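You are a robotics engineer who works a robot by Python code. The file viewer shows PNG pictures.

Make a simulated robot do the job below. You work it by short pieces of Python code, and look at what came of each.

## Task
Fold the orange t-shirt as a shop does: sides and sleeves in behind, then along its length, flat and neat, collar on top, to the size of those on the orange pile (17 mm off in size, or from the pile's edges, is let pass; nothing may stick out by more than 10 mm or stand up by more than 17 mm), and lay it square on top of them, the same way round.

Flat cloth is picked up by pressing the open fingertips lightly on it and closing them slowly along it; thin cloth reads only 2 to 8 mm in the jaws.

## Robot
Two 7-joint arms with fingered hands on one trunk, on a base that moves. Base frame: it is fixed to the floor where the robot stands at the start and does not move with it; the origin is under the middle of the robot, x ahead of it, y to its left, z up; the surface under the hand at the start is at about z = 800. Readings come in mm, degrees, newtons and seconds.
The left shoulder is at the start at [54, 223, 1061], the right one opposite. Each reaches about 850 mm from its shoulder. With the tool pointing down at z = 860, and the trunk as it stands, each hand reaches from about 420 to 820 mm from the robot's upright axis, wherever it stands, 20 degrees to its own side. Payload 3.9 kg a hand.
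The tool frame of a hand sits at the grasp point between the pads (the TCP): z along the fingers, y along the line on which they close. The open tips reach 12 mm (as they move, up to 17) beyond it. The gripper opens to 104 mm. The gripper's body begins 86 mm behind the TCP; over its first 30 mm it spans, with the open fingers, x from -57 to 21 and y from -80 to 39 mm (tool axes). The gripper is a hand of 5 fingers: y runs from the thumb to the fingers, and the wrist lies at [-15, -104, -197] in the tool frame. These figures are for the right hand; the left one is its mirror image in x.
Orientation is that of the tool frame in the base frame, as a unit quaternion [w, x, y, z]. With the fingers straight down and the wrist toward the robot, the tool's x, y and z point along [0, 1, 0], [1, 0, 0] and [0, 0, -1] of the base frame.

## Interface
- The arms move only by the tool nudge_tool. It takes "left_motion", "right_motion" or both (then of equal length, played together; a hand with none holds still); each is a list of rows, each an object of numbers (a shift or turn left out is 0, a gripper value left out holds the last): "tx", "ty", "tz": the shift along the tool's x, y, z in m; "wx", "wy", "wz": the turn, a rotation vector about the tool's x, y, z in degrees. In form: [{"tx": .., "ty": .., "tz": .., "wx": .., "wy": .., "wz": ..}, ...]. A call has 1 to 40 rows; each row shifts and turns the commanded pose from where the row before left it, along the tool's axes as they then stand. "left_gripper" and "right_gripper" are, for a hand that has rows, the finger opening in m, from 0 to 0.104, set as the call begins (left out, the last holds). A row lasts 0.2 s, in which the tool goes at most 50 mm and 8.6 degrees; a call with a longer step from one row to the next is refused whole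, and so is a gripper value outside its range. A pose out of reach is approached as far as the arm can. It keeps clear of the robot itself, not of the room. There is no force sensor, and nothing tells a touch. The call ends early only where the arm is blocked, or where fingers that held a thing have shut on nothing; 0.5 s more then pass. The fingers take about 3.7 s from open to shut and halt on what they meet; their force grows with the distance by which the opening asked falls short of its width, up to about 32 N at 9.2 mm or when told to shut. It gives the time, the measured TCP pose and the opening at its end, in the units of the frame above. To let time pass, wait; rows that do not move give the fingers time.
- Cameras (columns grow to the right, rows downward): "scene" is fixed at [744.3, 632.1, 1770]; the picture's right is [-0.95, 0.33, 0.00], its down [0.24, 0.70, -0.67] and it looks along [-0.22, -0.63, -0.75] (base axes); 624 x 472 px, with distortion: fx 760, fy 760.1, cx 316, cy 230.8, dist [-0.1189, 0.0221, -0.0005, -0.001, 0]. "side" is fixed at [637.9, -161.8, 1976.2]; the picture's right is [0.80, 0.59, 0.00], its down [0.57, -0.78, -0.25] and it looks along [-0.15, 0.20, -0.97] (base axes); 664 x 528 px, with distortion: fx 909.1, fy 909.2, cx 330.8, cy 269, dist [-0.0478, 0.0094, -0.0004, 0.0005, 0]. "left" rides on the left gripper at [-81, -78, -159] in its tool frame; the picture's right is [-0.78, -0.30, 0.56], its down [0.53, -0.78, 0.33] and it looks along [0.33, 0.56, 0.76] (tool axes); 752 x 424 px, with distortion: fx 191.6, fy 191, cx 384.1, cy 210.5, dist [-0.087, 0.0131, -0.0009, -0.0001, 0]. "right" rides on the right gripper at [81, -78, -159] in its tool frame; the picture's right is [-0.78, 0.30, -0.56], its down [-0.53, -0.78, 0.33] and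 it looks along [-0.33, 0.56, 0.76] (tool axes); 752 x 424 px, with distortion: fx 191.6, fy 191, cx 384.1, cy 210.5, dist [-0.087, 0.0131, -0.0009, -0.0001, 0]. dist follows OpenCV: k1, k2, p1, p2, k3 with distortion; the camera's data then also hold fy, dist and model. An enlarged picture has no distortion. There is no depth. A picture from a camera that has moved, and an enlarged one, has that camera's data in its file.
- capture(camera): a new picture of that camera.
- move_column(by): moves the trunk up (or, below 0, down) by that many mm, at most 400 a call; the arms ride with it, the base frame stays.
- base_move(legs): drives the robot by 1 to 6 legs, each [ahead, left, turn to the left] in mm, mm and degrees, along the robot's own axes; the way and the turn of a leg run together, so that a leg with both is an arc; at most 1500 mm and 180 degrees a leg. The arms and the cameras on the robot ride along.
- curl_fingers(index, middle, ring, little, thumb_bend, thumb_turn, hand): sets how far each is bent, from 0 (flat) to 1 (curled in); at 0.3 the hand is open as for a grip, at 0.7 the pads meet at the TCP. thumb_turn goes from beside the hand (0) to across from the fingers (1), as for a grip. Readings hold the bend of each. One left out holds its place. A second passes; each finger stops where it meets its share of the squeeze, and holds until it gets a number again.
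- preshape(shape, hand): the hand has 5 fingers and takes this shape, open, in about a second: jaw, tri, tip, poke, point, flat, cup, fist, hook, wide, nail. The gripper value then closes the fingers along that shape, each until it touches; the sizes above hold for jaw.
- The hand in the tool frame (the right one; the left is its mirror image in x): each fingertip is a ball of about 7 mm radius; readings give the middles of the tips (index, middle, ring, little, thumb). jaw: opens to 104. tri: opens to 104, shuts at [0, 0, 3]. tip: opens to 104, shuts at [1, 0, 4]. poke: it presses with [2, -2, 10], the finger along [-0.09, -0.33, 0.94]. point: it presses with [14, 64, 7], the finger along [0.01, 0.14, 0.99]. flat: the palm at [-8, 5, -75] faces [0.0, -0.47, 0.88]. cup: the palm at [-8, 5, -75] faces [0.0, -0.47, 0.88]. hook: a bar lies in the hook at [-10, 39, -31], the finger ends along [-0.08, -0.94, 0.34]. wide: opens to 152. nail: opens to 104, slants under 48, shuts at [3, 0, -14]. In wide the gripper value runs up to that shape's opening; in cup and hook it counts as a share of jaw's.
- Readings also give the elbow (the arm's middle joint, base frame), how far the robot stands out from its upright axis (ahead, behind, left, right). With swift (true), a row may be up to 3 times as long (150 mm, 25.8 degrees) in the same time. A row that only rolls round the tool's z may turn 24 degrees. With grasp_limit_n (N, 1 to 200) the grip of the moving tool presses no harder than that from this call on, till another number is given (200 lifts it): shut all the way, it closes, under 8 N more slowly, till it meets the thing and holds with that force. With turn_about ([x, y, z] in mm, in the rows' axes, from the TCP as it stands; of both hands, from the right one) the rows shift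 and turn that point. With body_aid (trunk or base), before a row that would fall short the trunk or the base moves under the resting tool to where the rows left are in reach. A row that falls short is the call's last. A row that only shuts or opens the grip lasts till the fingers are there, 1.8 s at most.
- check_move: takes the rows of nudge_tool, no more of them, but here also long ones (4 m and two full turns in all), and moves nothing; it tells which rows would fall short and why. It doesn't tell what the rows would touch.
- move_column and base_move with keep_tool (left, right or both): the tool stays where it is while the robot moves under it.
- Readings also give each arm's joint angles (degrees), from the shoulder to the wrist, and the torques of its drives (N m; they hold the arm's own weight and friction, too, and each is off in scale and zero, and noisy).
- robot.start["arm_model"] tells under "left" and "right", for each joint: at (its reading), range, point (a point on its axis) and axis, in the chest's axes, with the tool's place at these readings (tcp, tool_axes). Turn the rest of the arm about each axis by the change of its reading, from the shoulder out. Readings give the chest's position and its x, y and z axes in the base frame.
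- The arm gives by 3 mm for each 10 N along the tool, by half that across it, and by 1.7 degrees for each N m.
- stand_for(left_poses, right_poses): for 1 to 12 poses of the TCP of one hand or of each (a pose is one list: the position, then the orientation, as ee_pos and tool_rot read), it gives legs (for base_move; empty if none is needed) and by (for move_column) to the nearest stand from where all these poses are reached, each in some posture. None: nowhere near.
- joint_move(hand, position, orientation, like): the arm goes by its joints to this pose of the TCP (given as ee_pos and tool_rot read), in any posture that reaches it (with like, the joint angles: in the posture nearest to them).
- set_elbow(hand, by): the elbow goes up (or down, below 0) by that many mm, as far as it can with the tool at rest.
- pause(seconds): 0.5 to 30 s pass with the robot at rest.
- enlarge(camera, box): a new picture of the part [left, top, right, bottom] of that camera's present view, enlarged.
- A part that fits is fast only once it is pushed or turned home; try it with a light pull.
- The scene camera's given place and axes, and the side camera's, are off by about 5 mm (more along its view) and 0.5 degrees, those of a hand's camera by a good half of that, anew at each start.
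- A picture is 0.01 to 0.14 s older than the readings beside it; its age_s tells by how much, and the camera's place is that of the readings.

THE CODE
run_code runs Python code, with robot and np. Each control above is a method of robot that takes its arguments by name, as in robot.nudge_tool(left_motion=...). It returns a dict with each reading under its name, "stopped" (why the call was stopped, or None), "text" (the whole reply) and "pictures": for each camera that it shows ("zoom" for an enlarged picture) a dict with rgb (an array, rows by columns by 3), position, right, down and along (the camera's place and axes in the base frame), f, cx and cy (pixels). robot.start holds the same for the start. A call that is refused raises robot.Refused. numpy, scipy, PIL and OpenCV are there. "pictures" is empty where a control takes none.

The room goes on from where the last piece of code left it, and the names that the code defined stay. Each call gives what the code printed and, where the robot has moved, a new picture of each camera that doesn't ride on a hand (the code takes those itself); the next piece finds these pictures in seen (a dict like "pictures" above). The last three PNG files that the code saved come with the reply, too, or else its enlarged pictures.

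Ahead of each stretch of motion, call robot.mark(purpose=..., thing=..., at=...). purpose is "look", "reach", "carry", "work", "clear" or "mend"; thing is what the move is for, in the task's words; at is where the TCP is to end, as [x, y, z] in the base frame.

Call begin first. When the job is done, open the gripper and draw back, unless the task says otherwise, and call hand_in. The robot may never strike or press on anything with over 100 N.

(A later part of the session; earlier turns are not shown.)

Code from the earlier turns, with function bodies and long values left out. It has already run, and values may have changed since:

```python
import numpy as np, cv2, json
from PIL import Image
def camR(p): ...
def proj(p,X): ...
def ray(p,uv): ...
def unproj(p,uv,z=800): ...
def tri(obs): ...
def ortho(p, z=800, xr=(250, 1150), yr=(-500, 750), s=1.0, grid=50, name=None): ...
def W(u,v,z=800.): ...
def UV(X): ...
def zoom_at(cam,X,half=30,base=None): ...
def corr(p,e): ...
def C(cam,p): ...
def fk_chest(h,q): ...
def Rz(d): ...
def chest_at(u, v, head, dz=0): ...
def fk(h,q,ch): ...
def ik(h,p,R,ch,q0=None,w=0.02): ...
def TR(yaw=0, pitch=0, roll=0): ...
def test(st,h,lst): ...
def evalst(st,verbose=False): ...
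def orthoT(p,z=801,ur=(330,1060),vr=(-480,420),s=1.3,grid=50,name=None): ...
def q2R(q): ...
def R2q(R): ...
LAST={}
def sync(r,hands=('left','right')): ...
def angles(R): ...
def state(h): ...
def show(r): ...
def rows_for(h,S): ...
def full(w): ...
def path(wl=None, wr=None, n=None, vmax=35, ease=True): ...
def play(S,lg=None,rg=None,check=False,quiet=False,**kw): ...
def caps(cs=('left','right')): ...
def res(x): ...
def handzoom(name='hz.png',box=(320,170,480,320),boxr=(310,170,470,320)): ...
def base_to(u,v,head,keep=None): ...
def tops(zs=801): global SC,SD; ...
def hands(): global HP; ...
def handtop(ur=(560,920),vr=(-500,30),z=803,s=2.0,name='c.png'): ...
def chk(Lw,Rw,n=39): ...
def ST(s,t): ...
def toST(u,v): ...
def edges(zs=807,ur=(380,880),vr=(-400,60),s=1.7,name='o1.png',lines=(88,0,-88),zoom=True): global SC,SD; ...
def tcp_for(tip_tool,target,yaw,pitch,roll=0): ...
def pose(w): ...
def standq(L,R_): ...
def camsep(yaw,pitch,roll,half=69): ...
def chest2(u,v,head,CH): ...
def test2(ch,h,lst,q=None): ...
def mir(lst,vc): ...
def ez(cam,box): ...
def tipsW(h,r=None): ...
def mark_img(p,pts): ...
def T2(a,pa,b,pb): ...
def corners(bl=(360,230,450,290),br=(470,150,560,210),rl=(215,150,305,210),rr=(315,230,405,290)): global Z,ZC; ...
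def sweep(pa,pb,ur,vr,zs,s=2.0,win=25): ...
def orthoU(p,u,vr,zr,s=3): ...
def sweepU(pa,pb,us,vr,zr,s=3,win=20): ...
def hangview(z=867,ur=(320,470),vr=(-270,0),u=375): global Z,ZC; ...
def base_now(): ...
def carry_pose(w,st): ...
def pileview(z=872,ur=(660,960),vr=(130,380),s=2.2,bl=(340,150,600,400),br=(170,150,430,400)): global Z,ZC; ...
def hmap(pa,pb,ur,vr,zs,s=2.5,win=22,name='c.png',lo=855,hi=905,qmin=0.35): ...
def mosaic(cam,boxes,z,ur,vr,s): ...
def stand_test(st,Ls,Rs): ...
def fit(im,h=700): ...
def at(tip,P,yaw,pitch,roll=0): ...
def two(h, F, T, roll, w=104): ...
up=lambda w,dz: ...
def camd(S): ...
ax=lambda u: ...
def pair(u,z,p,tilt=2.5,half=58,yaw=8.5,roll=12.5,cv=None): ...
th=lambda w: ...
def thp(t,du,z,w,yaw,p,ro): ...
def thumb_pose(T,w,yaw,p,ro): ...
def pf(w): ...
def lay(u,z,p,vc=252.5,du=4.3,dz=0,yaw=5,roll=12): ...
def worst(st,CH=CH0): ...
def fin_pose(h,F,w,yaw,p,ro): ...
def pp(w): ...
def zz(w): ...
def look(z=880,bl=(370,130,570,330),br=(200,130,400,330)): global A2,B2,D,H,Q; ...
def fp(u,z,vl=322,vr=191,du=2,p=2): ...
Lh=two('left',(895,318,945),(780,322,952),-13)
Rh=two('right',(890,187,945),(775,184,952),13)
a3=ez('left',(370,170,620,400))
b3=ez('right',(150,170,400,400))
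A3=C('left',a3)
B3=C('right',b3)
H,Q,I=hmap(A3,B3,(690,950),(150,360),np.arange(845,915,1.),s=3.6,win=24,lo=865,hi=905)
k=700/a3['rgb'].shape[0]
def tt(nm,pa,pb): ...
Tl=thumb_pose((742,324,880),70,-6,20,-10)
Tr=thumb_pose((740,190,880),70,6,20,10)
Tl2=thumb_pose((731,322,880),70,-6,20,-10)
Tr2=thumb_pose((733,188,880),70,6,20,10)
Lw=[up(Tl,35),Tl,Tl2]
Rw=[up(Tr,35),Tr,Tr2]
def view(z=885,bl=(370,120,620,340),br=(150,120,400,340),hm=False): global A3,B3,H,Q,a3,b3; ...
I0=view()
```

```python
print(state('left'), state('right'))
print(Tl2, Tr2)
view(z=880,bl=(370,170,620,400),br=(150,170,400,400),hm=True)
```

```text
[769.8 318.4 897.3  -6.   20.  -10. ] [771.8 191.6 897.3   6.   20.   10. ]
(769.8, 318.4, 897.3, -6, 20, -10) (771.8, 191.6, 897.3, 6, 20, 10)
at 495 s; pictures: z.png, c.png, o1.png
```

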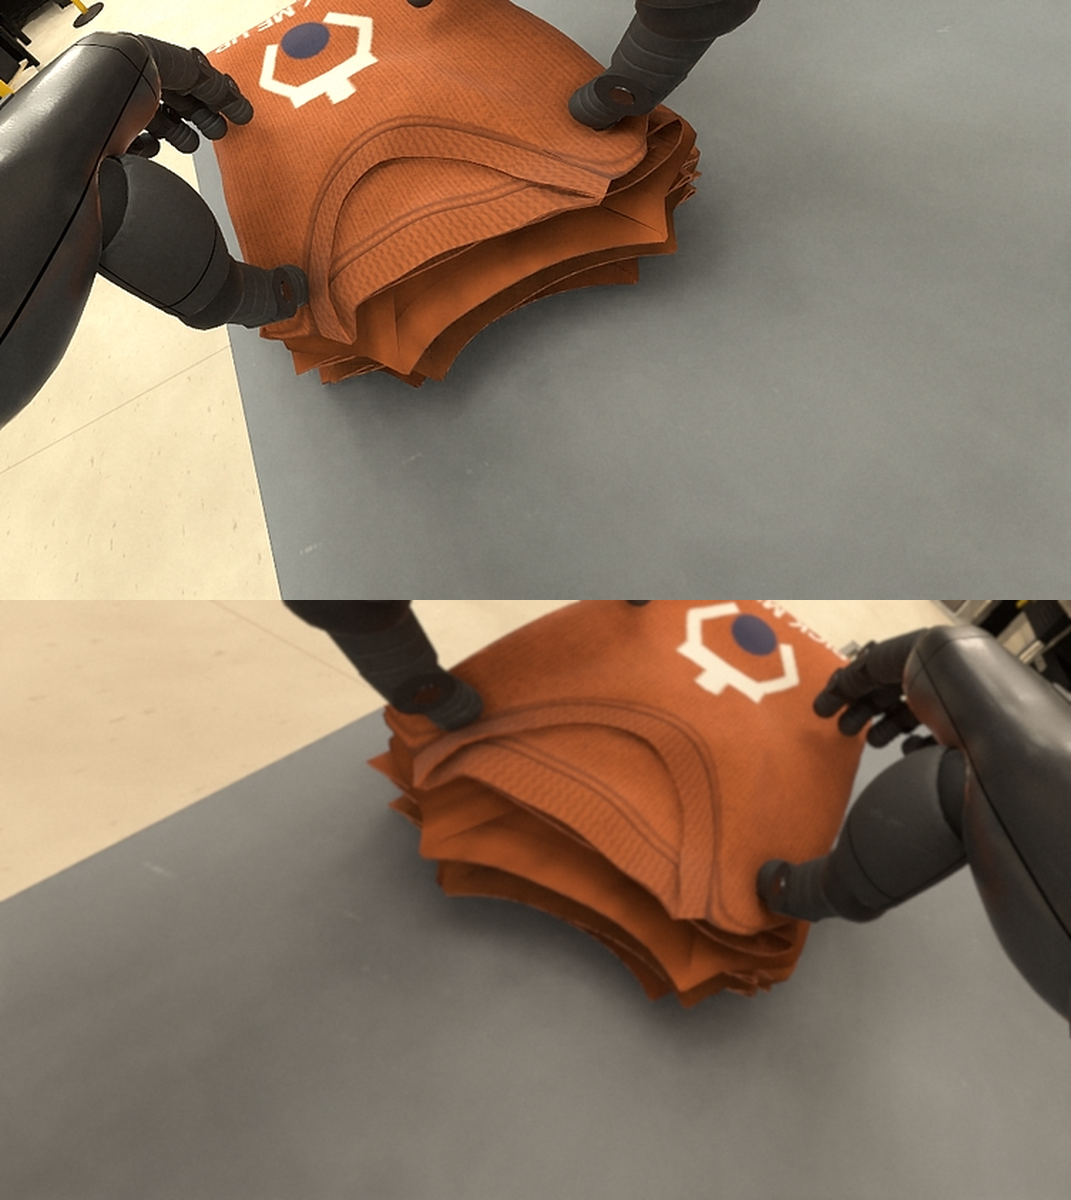

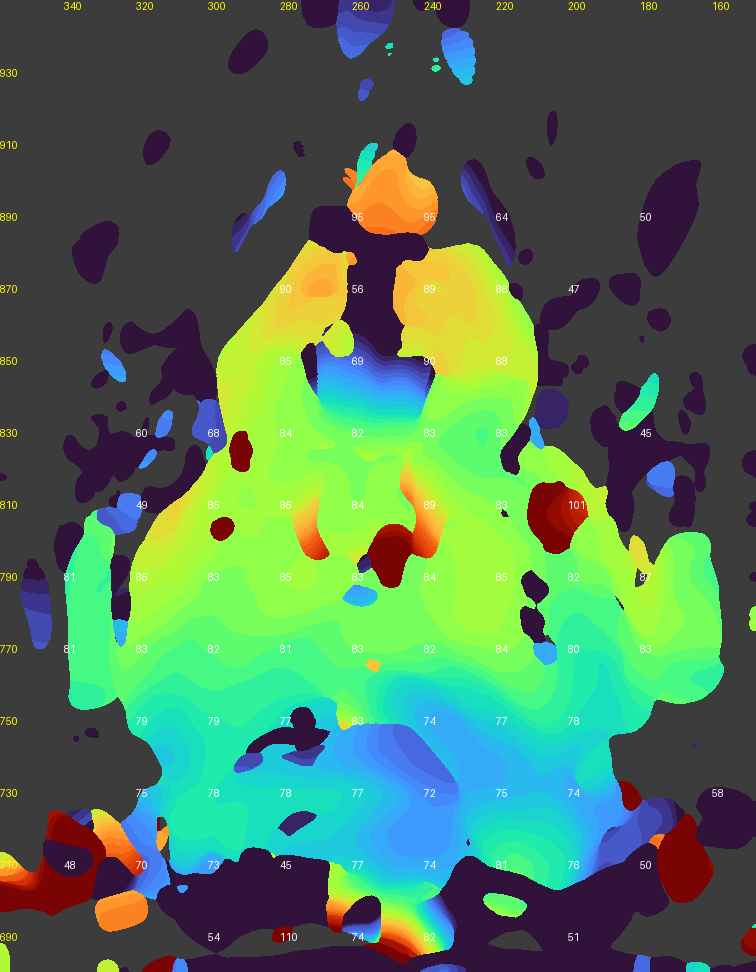

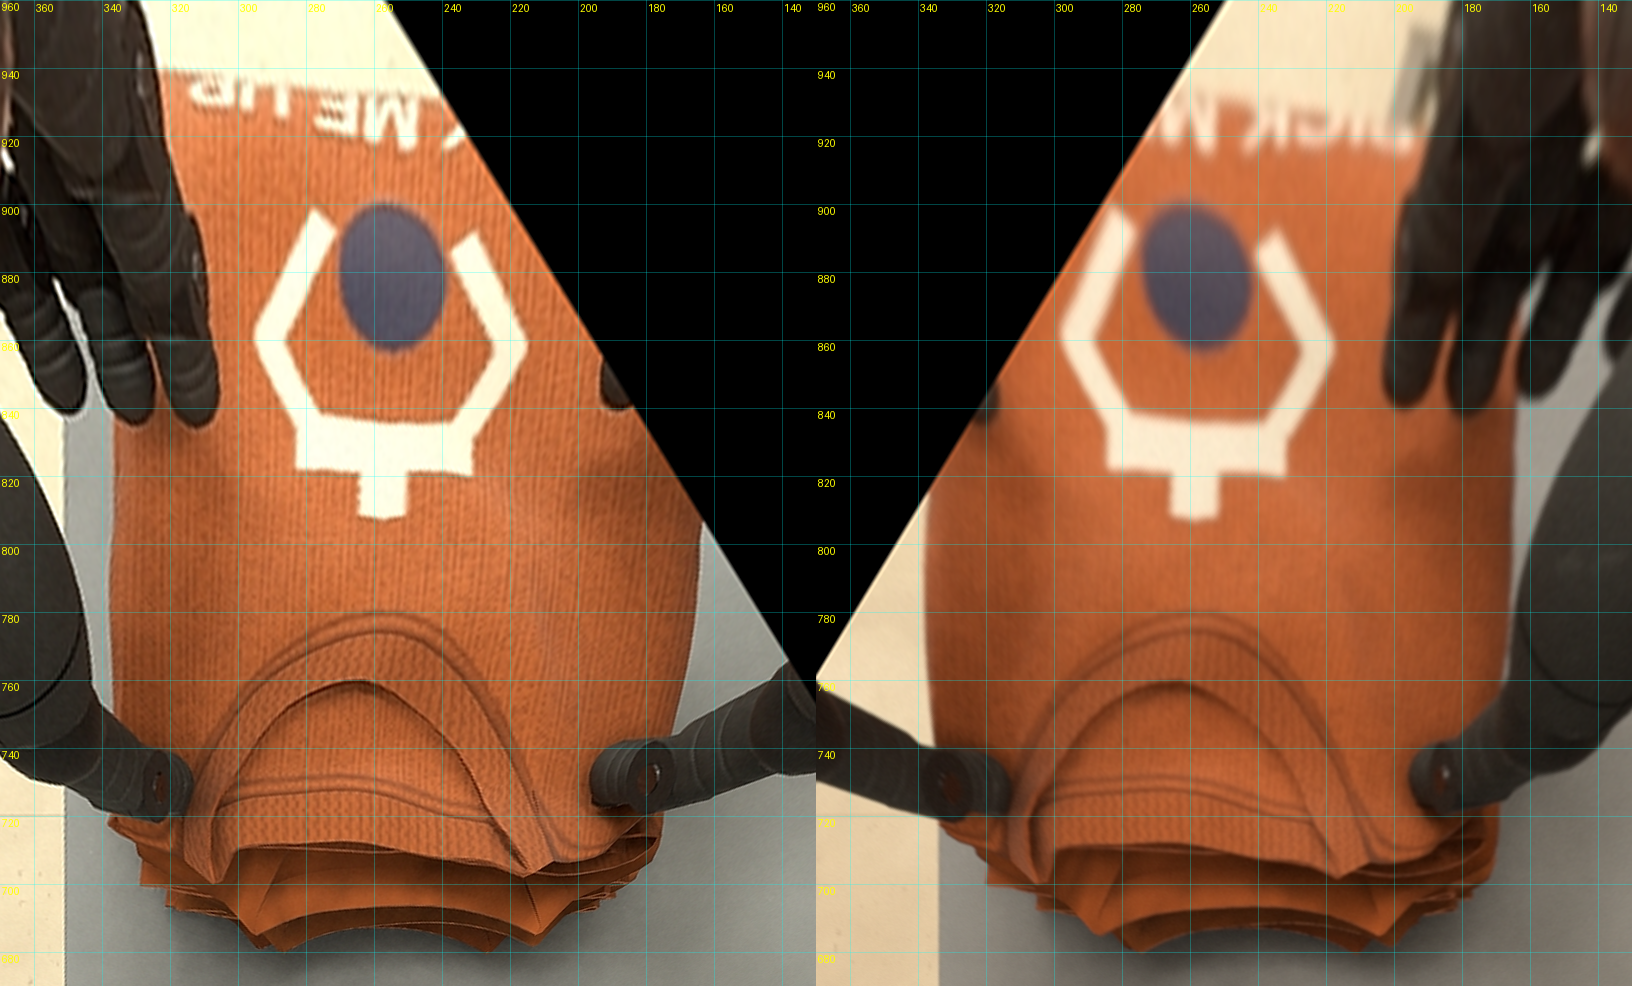

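```python
Lh=two('left',(895,318,945),(780,322,952),-13); Rh=two('right',(890,187,945),(775,184,952),13)
print(Lh,Rh)
Lw=[up(Tl2,22),up(Tl2,40),Lh]; Rw=[up(Tr2,22),up(Tr2,40),Rh]
Lw=[up(Tl2,25),Lh]; Rw=[up(Tr2,25),Rh]
S=path(Lw,Rw,vmax=16)
print(np.round(S['left'],1)); print(camd(S))
chk(Lw,Rw)
```

```text
(834.9, 315.5, 952.9, -7.0, -1.5, -13) (830.0, 190.1, 952.9, 6.5, -1.5, 13)
[[769.8 318.4 900.1  -6.   20.  -10. ]
 [769.8 318.4 908.6  -6.   20.  -10. ]
 [769.8 318.4 920.4  -6.   20.  -10. ]
 [770.5 318.4 927.3  -6.   19.8 -10. ]
 [773.2 318.2 933.3  -6.1  18.9 -10.2]
 [777.9 318.  938.6  -6.1  17.3 -10.4]
 [784.6 317.7 943.1  -6.2  15.1 -10.7]
 [793.  317.4 946.9  -6.4  12.3 -11.1]
 [803.1 316.9 949.8  -6.5   9.  -11.5]
 [814.8 316.4 951.8  -6.7   5.1 -12.1]
 [825.6 315.9 952.7  -6.9   1.6 -12.6]
 [832.5 315.6 952.9  -7.   -0.7 -12.9]
 [834.9 315.5 952.9  -7.   -1.5 -13. ]]
[51. 51. 51. 51. 51. 52. 53. 54. 55. 56. 57. 57. 57.]
every row is in reach
at 495 s; pictures: scene, side
```

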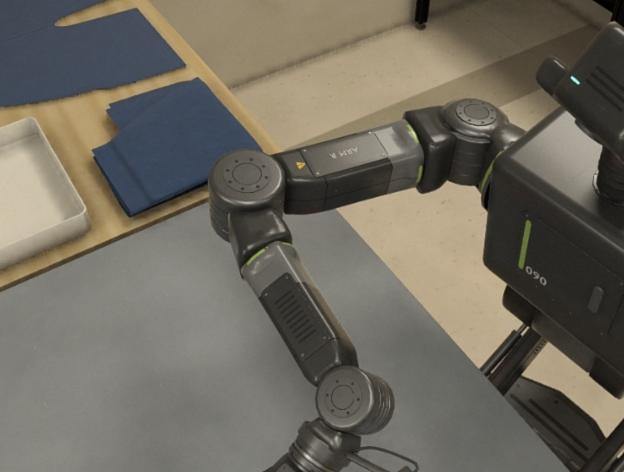

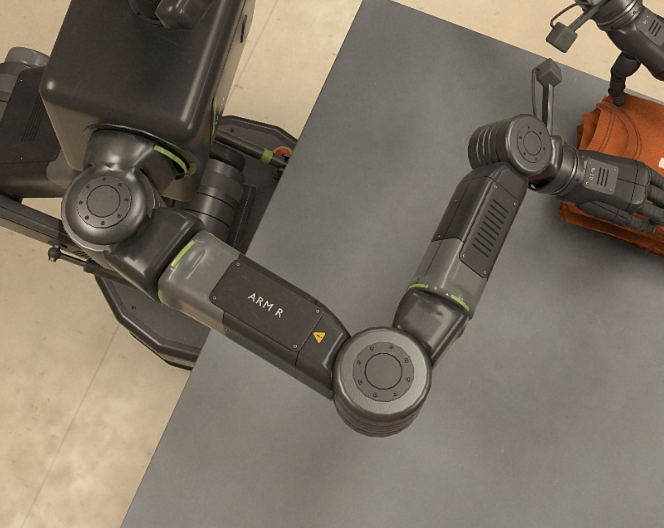

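```python
robot.mark(purpose='reach',thing='fold end of the orange t-shirt',at=[float(x) for x in (W(*Lh[:3]))])
r=play(S)
view(z=885,bl=(370,120,620,340),br=(150,120,400,340),hm=True)
```

```text
t 497.7 stopped None
left uv [835.2 313.4 953.5] ang [ -7.2  -1.4 -13. ] dcmd [ 0.3 -2.1  0.6] w 69.3
   q [ 86.9  20.4 -44.7  63.   59.6 -81.4  18.9] tq [18.7, -0.71, 4.42, 4.16, 0.04, 0.78, 0.06] elb [ 482.2  466.2 1010. ]
   tips [[-6.5, 41.6, 3.2], [11.0, 42.7, 4.0], [26.7, 42.1, 0.0], [42.5, 44.3, -12.7], [0.2, -42.8, 2.5]] bend [0.43, 0.43, 0.43, 0.43, 0.44, 0.99]
right uv [830.2 189.2 953.8] ang [ 6.6 -1.3 13.3] dcmd [ 0.2 -0.9  0.9] w 71.3
   q [ 106.8   15.   -87.    69.  -109.    68.1 -116.3] tq [11.8, 0.23, 6.1, -0.17, -0.74, -0.6, -0.01] elb [ 578.4 -139.8 1106. ]
   tips [[5.3, 43.6, 3.9], [-10.6, 42.1, 4.2], [-28.0, 43.4, 1.2], [-42.2, 40.6, -11.8], [-0.3, -43.5, 3.2]] bend [0.43, 0.43, 0.43, 0.45, 0.42, 0.99]
at 498 s; pictures: scene, side, z.png, c.png, o1.png
```

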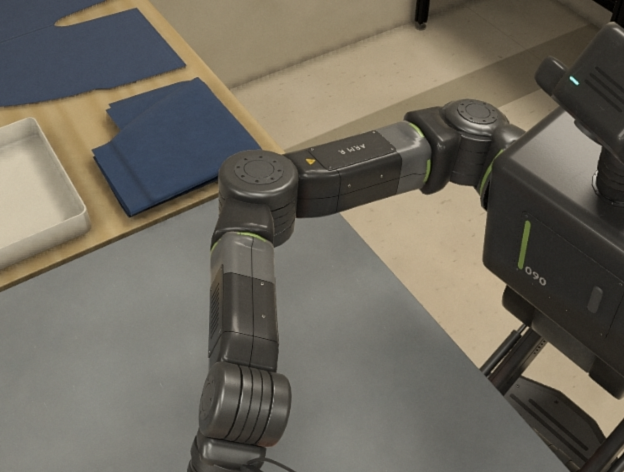

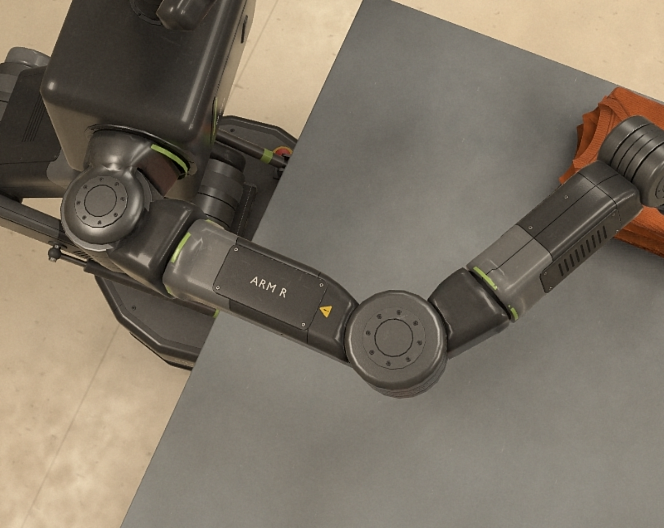

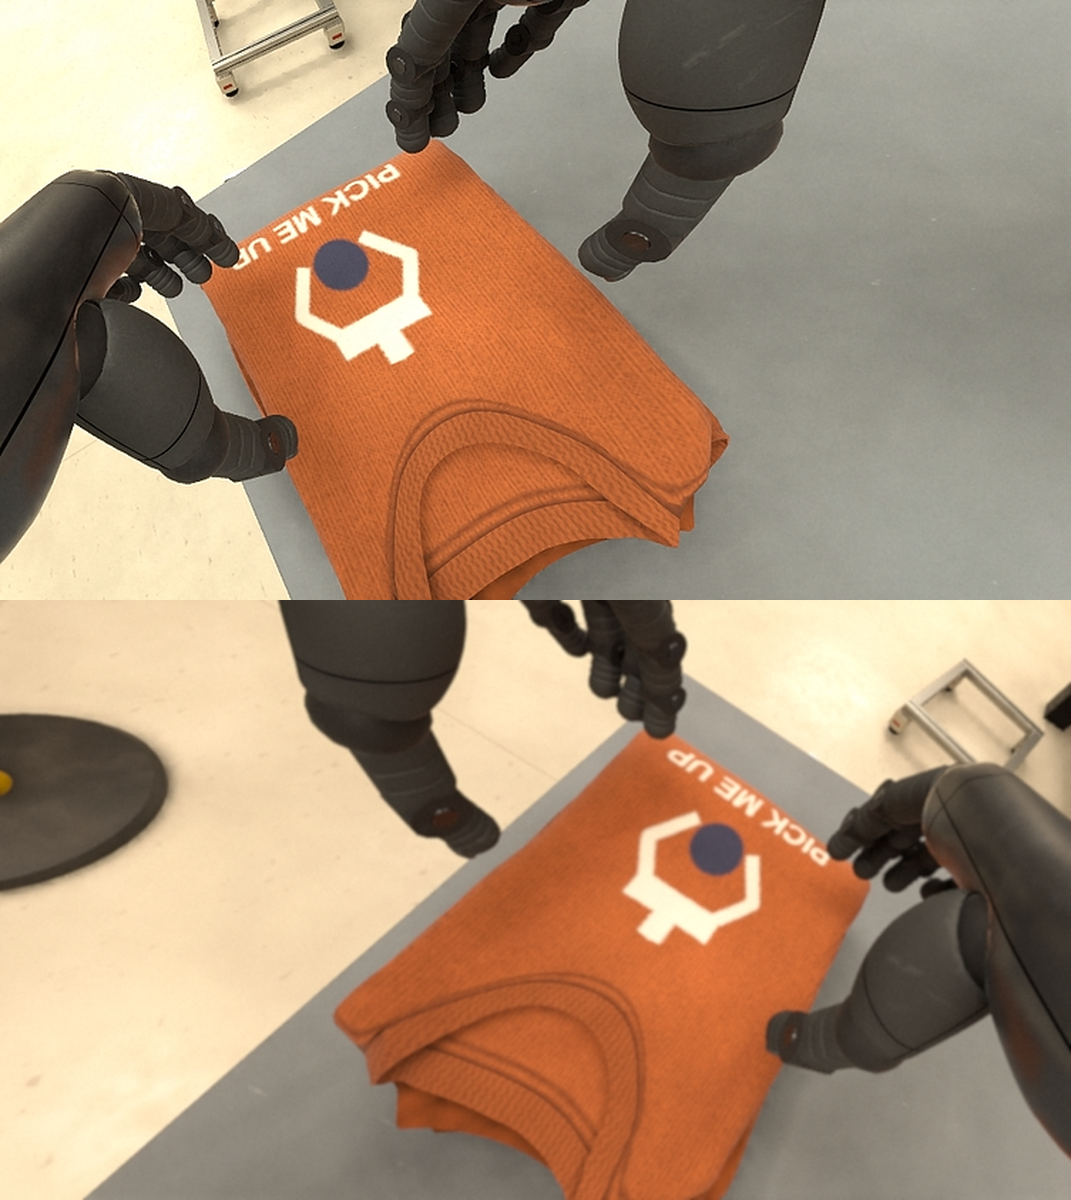

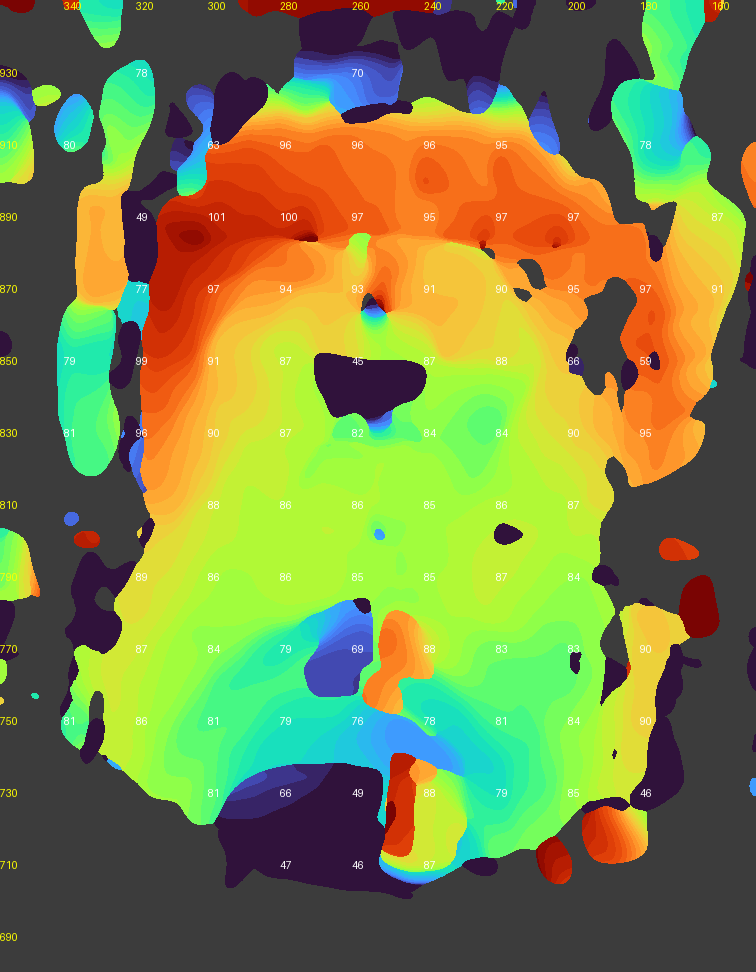

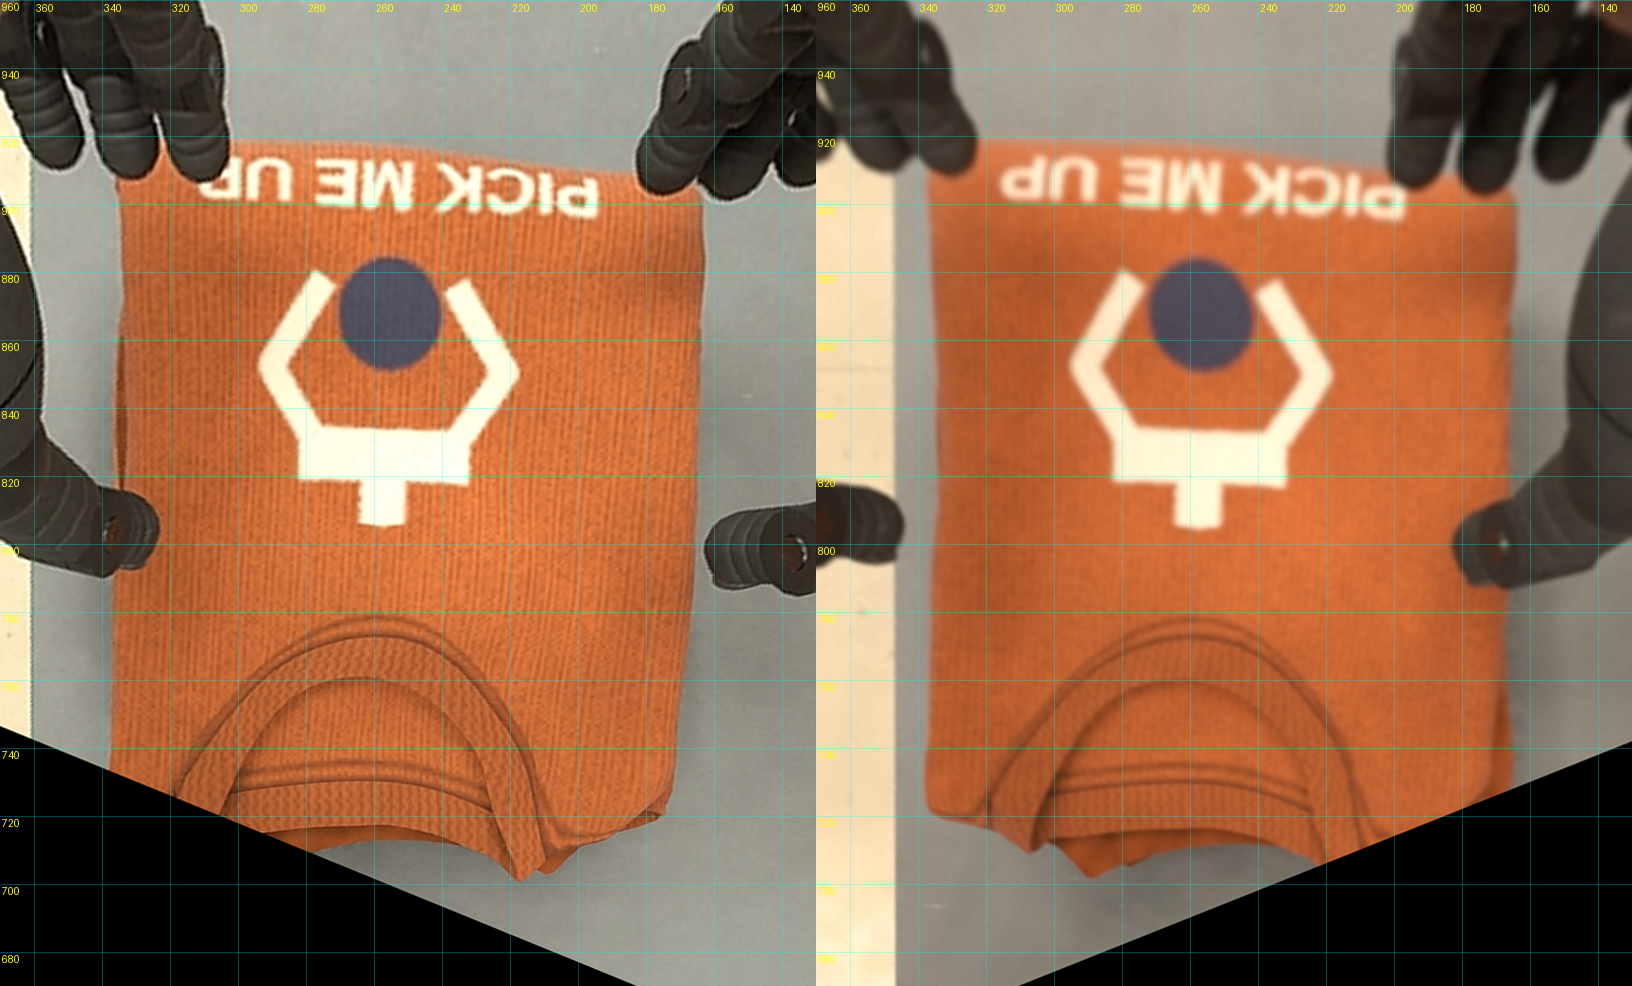

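```python
def tips_at(h,w):
    sx=1 if h=='left' else -1
    T=np.array(LAST['r'][h+'_fingertips']) if h+'_fingertips' in LAST['r'] else None
    loc=np.array([[-6*sx,42.5,3.3],[11*sx,42.5,4],[27.5*sx,42.5,0.3],[42.5*sx,42.5,-12.5],[0,-43,2.8]])
    R=TR(*w[3:]); p=W(*w[:3])
    return np.round([UV(p+R@t) for t in loc],1)
for ro in (6,10,13):
    Lp=two('left',(886,311,879),(801,318,880),-ro,w=70); Rp=two('right',(879,189,879),(794,187,880),ro,w=70)
    print(ro,Lp,Rp); print(tips_at('left',Lp)); print(tips_at('right',Rp))
    S=path([up(Lp,28),Lp],[up(Rp,28),Rp],vmax=10); print(camd(S))
chk([up(Lp,28),Lp],[up(Rp,28),Rp])
```

```text
6 (842.2, 309.5, 883.3, -11.9, 1.1, -6) (835.3, 193.1, 883.3, 8.6, 1.1, 6)
[[882.5 294.6 881.5]
 [886.  311.  879. ]
 [889.5 327.5 880.9]
 [892.6 343.4 892.1]
 [800.1 318.1 879.7]]
[[876.4 205.7 881.5]
 [879.  189.1 879. ]
 [881.5 172.5 880.9]
 [883.7 156.3 892.1]
 [792.8 187.  879.7]]
[55. 49. 40. 31. 24. 21. 20. 20. 20. 20. 20.]
10 (842.2, 309.8, 883.7, -11.8, 1.6, -10) (835.3, 192.8, 883.7, 8.4, 1.6, 10)
[[882.5 294.8 882.7]
 [886.  311.  879. ]
 [889.5 327.5 879.8]
 [892.7 344.2 889.8]
 [800.1 318.1 879.7]]
[[876.4 205.4 882.7]
 [879.  189.  879. ]
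 [881.4 172.3 879.8]
 [883.6 155.4 889.8]
 [792.8 187.  879.7]]
[56. 54. 50. 47. 45. 44. 44. 44. 44. 44. 44.]
13 (842.2, 310.0, 883.9, -11.7, 2.0, -13) (835.3, 192.5, 883.9, 8.3, 2.0, 13)
[[882.5 294.9 883.5]
 [886.  311.  879. ]
 [889.4 327.5 878.9]
 [892.7 344.7 888. ]
 [800.1 318.1 879.7]]
[[876.4 205.2 883.5]
 [879.  188.9 879. ]
 [881.4 172.2 878.9]
 [883.6 154.9 888. ]
 [792.8 186.9 879.7]]
[57. 58. 59. 60. 61. 62. 62. 62. 62. 62. 62.]
every row is in reach
at 498 s; pictures: scene, side
```

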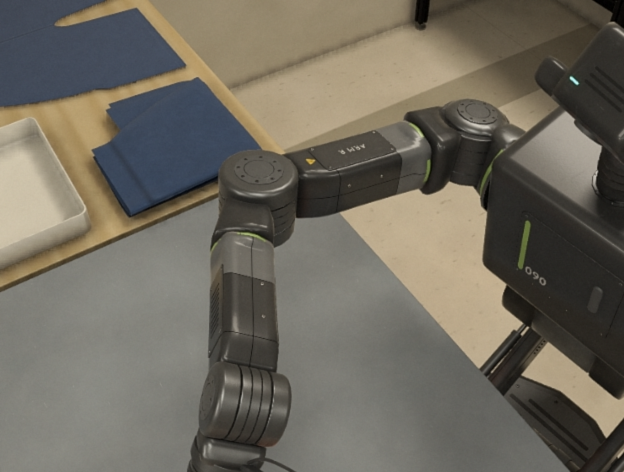

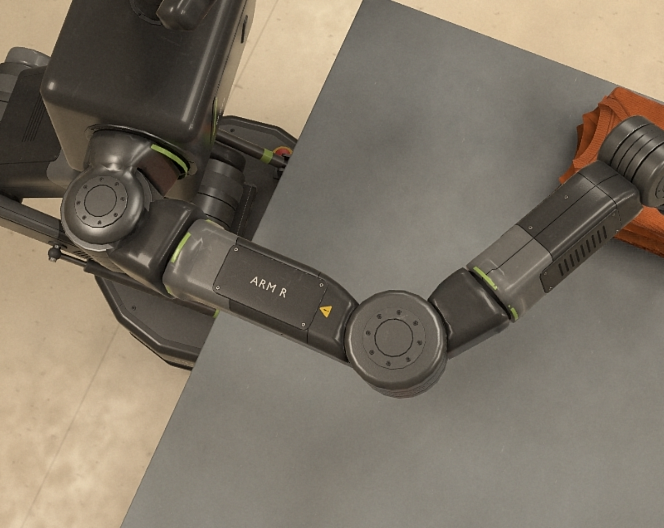

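```python
H0=H.copy(); Q0=Q.copy(); A30,B30=A3,B3
Lp=two('left',(890,309,880),(805,313,882),-12,w=70); Rp=two('right',(882,190,880),(797,189,882),12,w=70)
print(Lp,Rp)
S=path([up(Lp,30),Lp],[up(Rp,30),Rp],vmax=10); print(camd(S))
robot.mark(purpose='work',thing='fold end of the orange t-shirt (pat flat)',at=[float(x) for x in (W(*Lp[:3]))])
r=play(S)
view(z=878,bl=(370,130,620,380),br=(150,130,400,380),hm=True)
```

```text
(846.3, 306.4, 885.3, -9.7, 1.2, -12) (838.4, 194.1, 885.3, 7.7, 1.2, 12)
[56. 55. 52. 49. 47. 46. 46. 46. 46. 46. 46.]
t 500.4 stopped None
left uv [846.5 304.2 886.9] ang [ -9.8   1.6 -11.7] dcmd [ 0.2 -2.2  1.6] w 69.3
   q [ 80.1  20.6 -47.   63.7  57.8 -71.7  15.6] tq [16.69, -0.9, 4.25, 4.04, -0.01, 0.62, 0.09] elb [473.7 465.1 974. ]
   tips [[-6.5, 41.6, 3.2], [11.2, 41.8, 3.5], [26.7, 42.1, 0.0], [42.5, 44.3, -12.7], [0.2, -42.8, 2.5]] bend [0.43, 0.43, 0.43, 0.43, 0.44, 0.99]
right uv [838.1 193.2 886.6] ang [ 7.8  1.3 12.3] dcmd [-0.3 -0.9  1.3] w 71.3
   q [ 100.9   15.1  -90.8   70.3 -116.4   60.8 -113.1] tq [10.95, -0.32, 5.71, 0.1, -0.56, -0.3, -0.03] elb [ 581.5 -139.5 1073. ]
   tips [[5.3, 43.6, 3.9], [-10.6, 42.1, 4.2], [-28.0, 43.4, 1.2], [-42.2, 40.6, -11.8], [-0.3, -43.5, 3.2]] bend [0.43, 0.43, 0.43, 0.45, 0.42, 0.99]
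at 501 s; pictures: scene, side, z.png, c.png, o1.png
```

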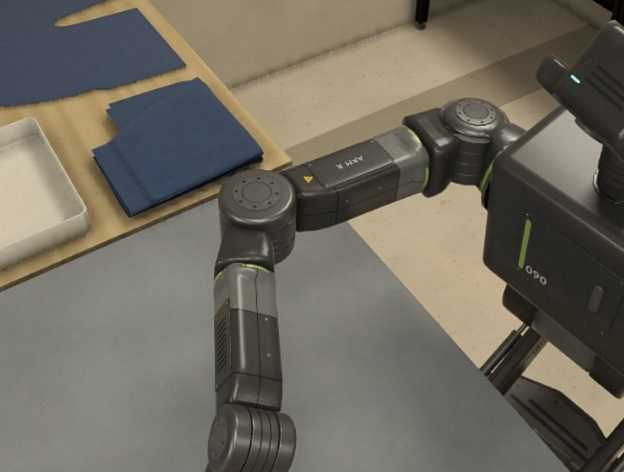

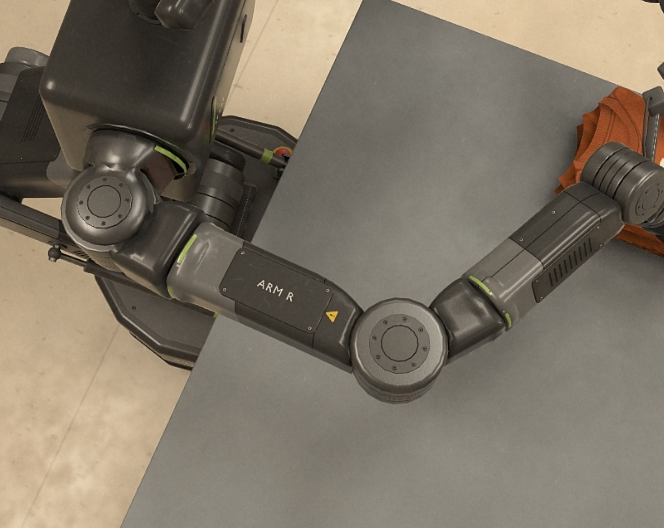

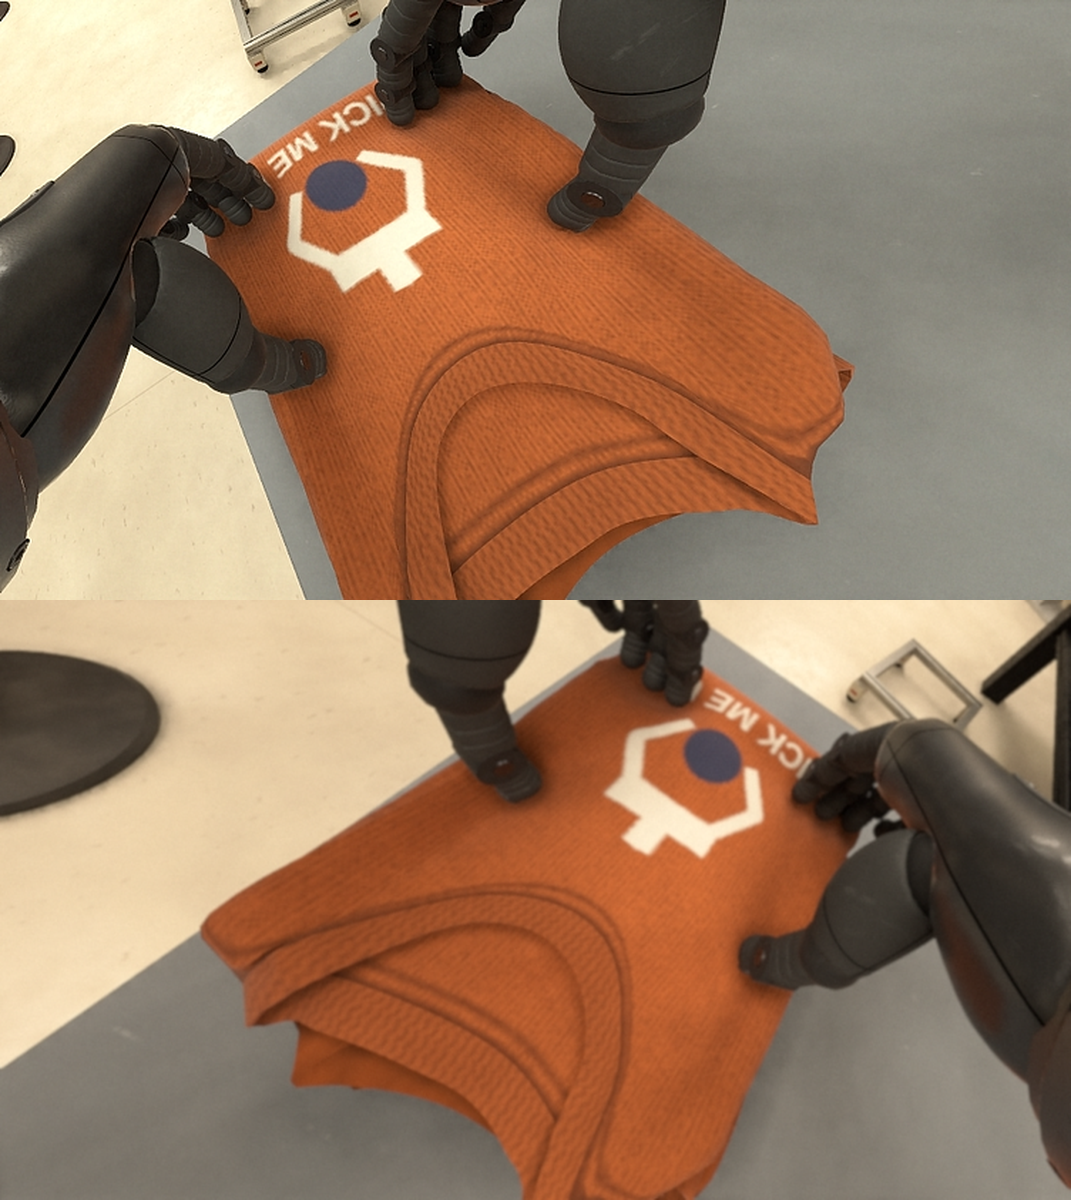

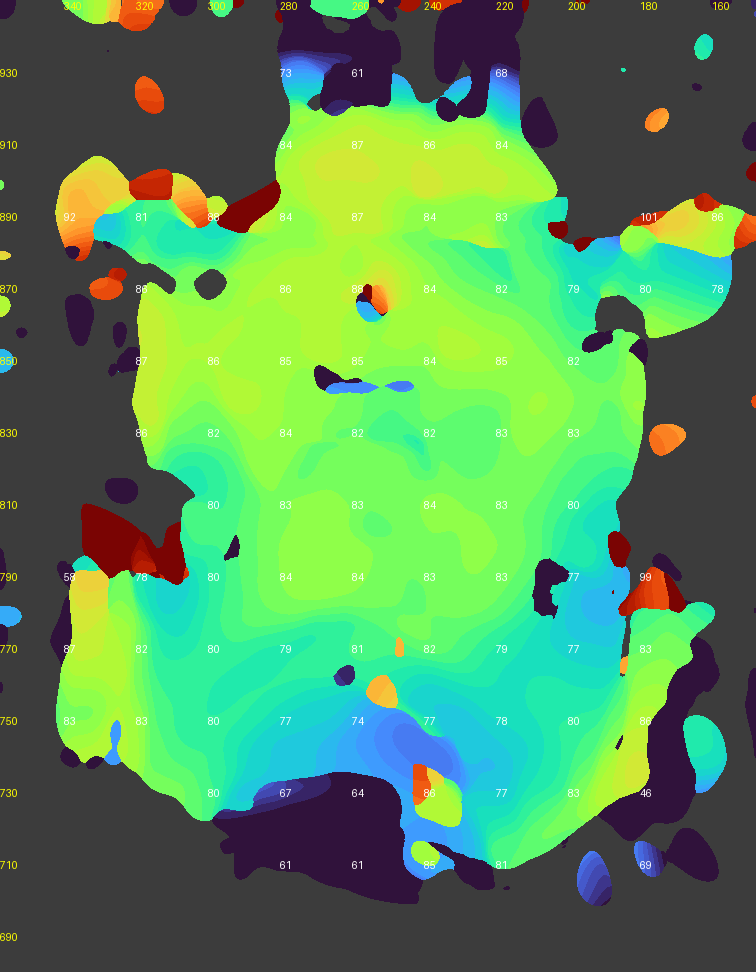

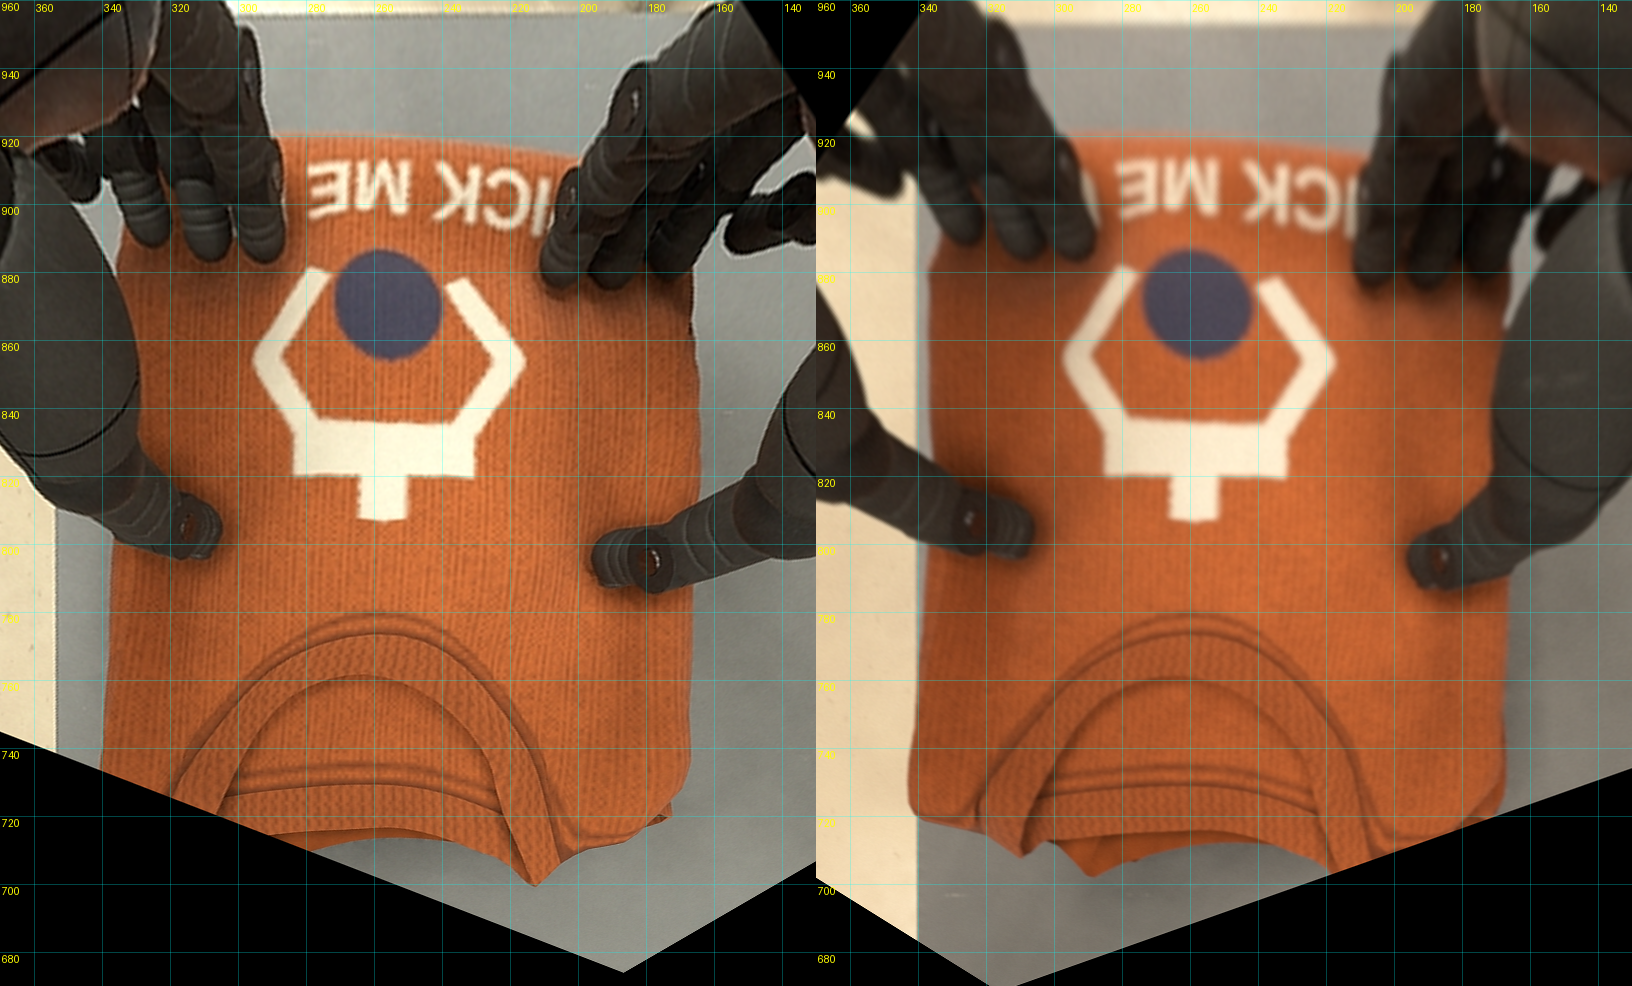

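```python
Lq=up(Lp,-4); Rq=up(Rp,-4)
S=path([Lq],[Rq],n=3,ease=False)
S={h:np.vstack([S[h]]+[S[h][-1:]]*5) for h in S}
r=play(S)
S=path([up(Lp,12),up(Lp,62)],[up(Rp,12),up(Rp,62)],vmax=9)
r=play(S)
view(z=885,bl=(370,120,620,360),br=(150,120,400,360),hm=True)
```

```text
t 502.5 stopped None
left uv [846.8 304.  884.1] ang [ -9.8   1.6 -11.7] dcmd [ 0.5 -2.4  2.8] w 44.2
   q [ 79.8  20.5 -47.   63.5  57.8 -71.3  15.4] tq [15.2, 0.12, 3.51, 3.61, -0.12, 0.12, 0.05] elb [473.5 464.1 973. ]
   tips [[-5.3, 28.0, 5.0], [11.3, 29.0, 4.2], [28.0, 24.2, 0.7], [43.2, 24.7, -12.5], [-0.3, -30.3, 3.3]] bend [0.54, 0.53, 0.57, 0.58, 0.53, 1.0]
right uv [838.5 192.8 884.4] ang [ 7.8  1.5 12.3] dcmd [ 0.1 -1.3  3.1] w 71.0
   q [ 100.6   15.1  -90.9   70.1 -116.6   60.5 -113.1] tq [10.04, 0.03, 4.64, -0.28, -0.42, -0.05, -0.13] elb [ 581.5 -139.5 1071. ]
   tips [[5.3, 43.6, 3.9], [-10.6, 42.1, 4.2], [-26.3, 42.8, 1.3], [-42.2, 40.6, -11.8], [-0.3, -43.5, 3.2]] bend [0.43, 0.43, 0.43, 0.45, 0.42, 0.99]
t 505.4 stopped None
left uv [846.1 304.2 947.9] ang [ -9.6   1.5 -11.8] dcmd [-0.2 -2.2  0.6] w 68.6
   q [ 86.2  19.4 -45.3  62.1  59.1 -77.6  15.9] tq [18.26, -0.04, 4.49, 4.41, 0.03, 0.86, 0.12] elb [ 484.   460.7 1007. ]
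   tips [[-5.9, 41.7, 4.3], [10.8, 41.9, 3.5], [28.7, 43.6, -0.3], [42.7, 44.7, -12.8], [-0.4, -42.8, 3.5]] bend [0.44, 0.44, 0.43, 0.44, 0.44, 0.99]
right uv [838.3 193.2 948. ] ang [ 7.8  1.2 12.2] dcmd [-0.1 -0.9  0.7] w 69.3
   q [ 106.2   14.5  -88.    68.6 -111.4   65.7 -116.7] tq [12.01, -0.19, 6.42, -0.41, -0.69, -0.57, -0.05] elb [ 579.1 -136.8 1103. ]
   tips [[6.1, 42.3, 3.4], [-10.6, 42.1, 4.2], [-26.7, 43.6, -0.2], [-42.3, 44.2, -12.5], [-0.3, -43.5, 3.2]] bend [0.43, 0.43, 0.43, 0.43, 0.44, 0.99]
at 505 s; pictures: scene, side, z.png, c.png, o1.png
```

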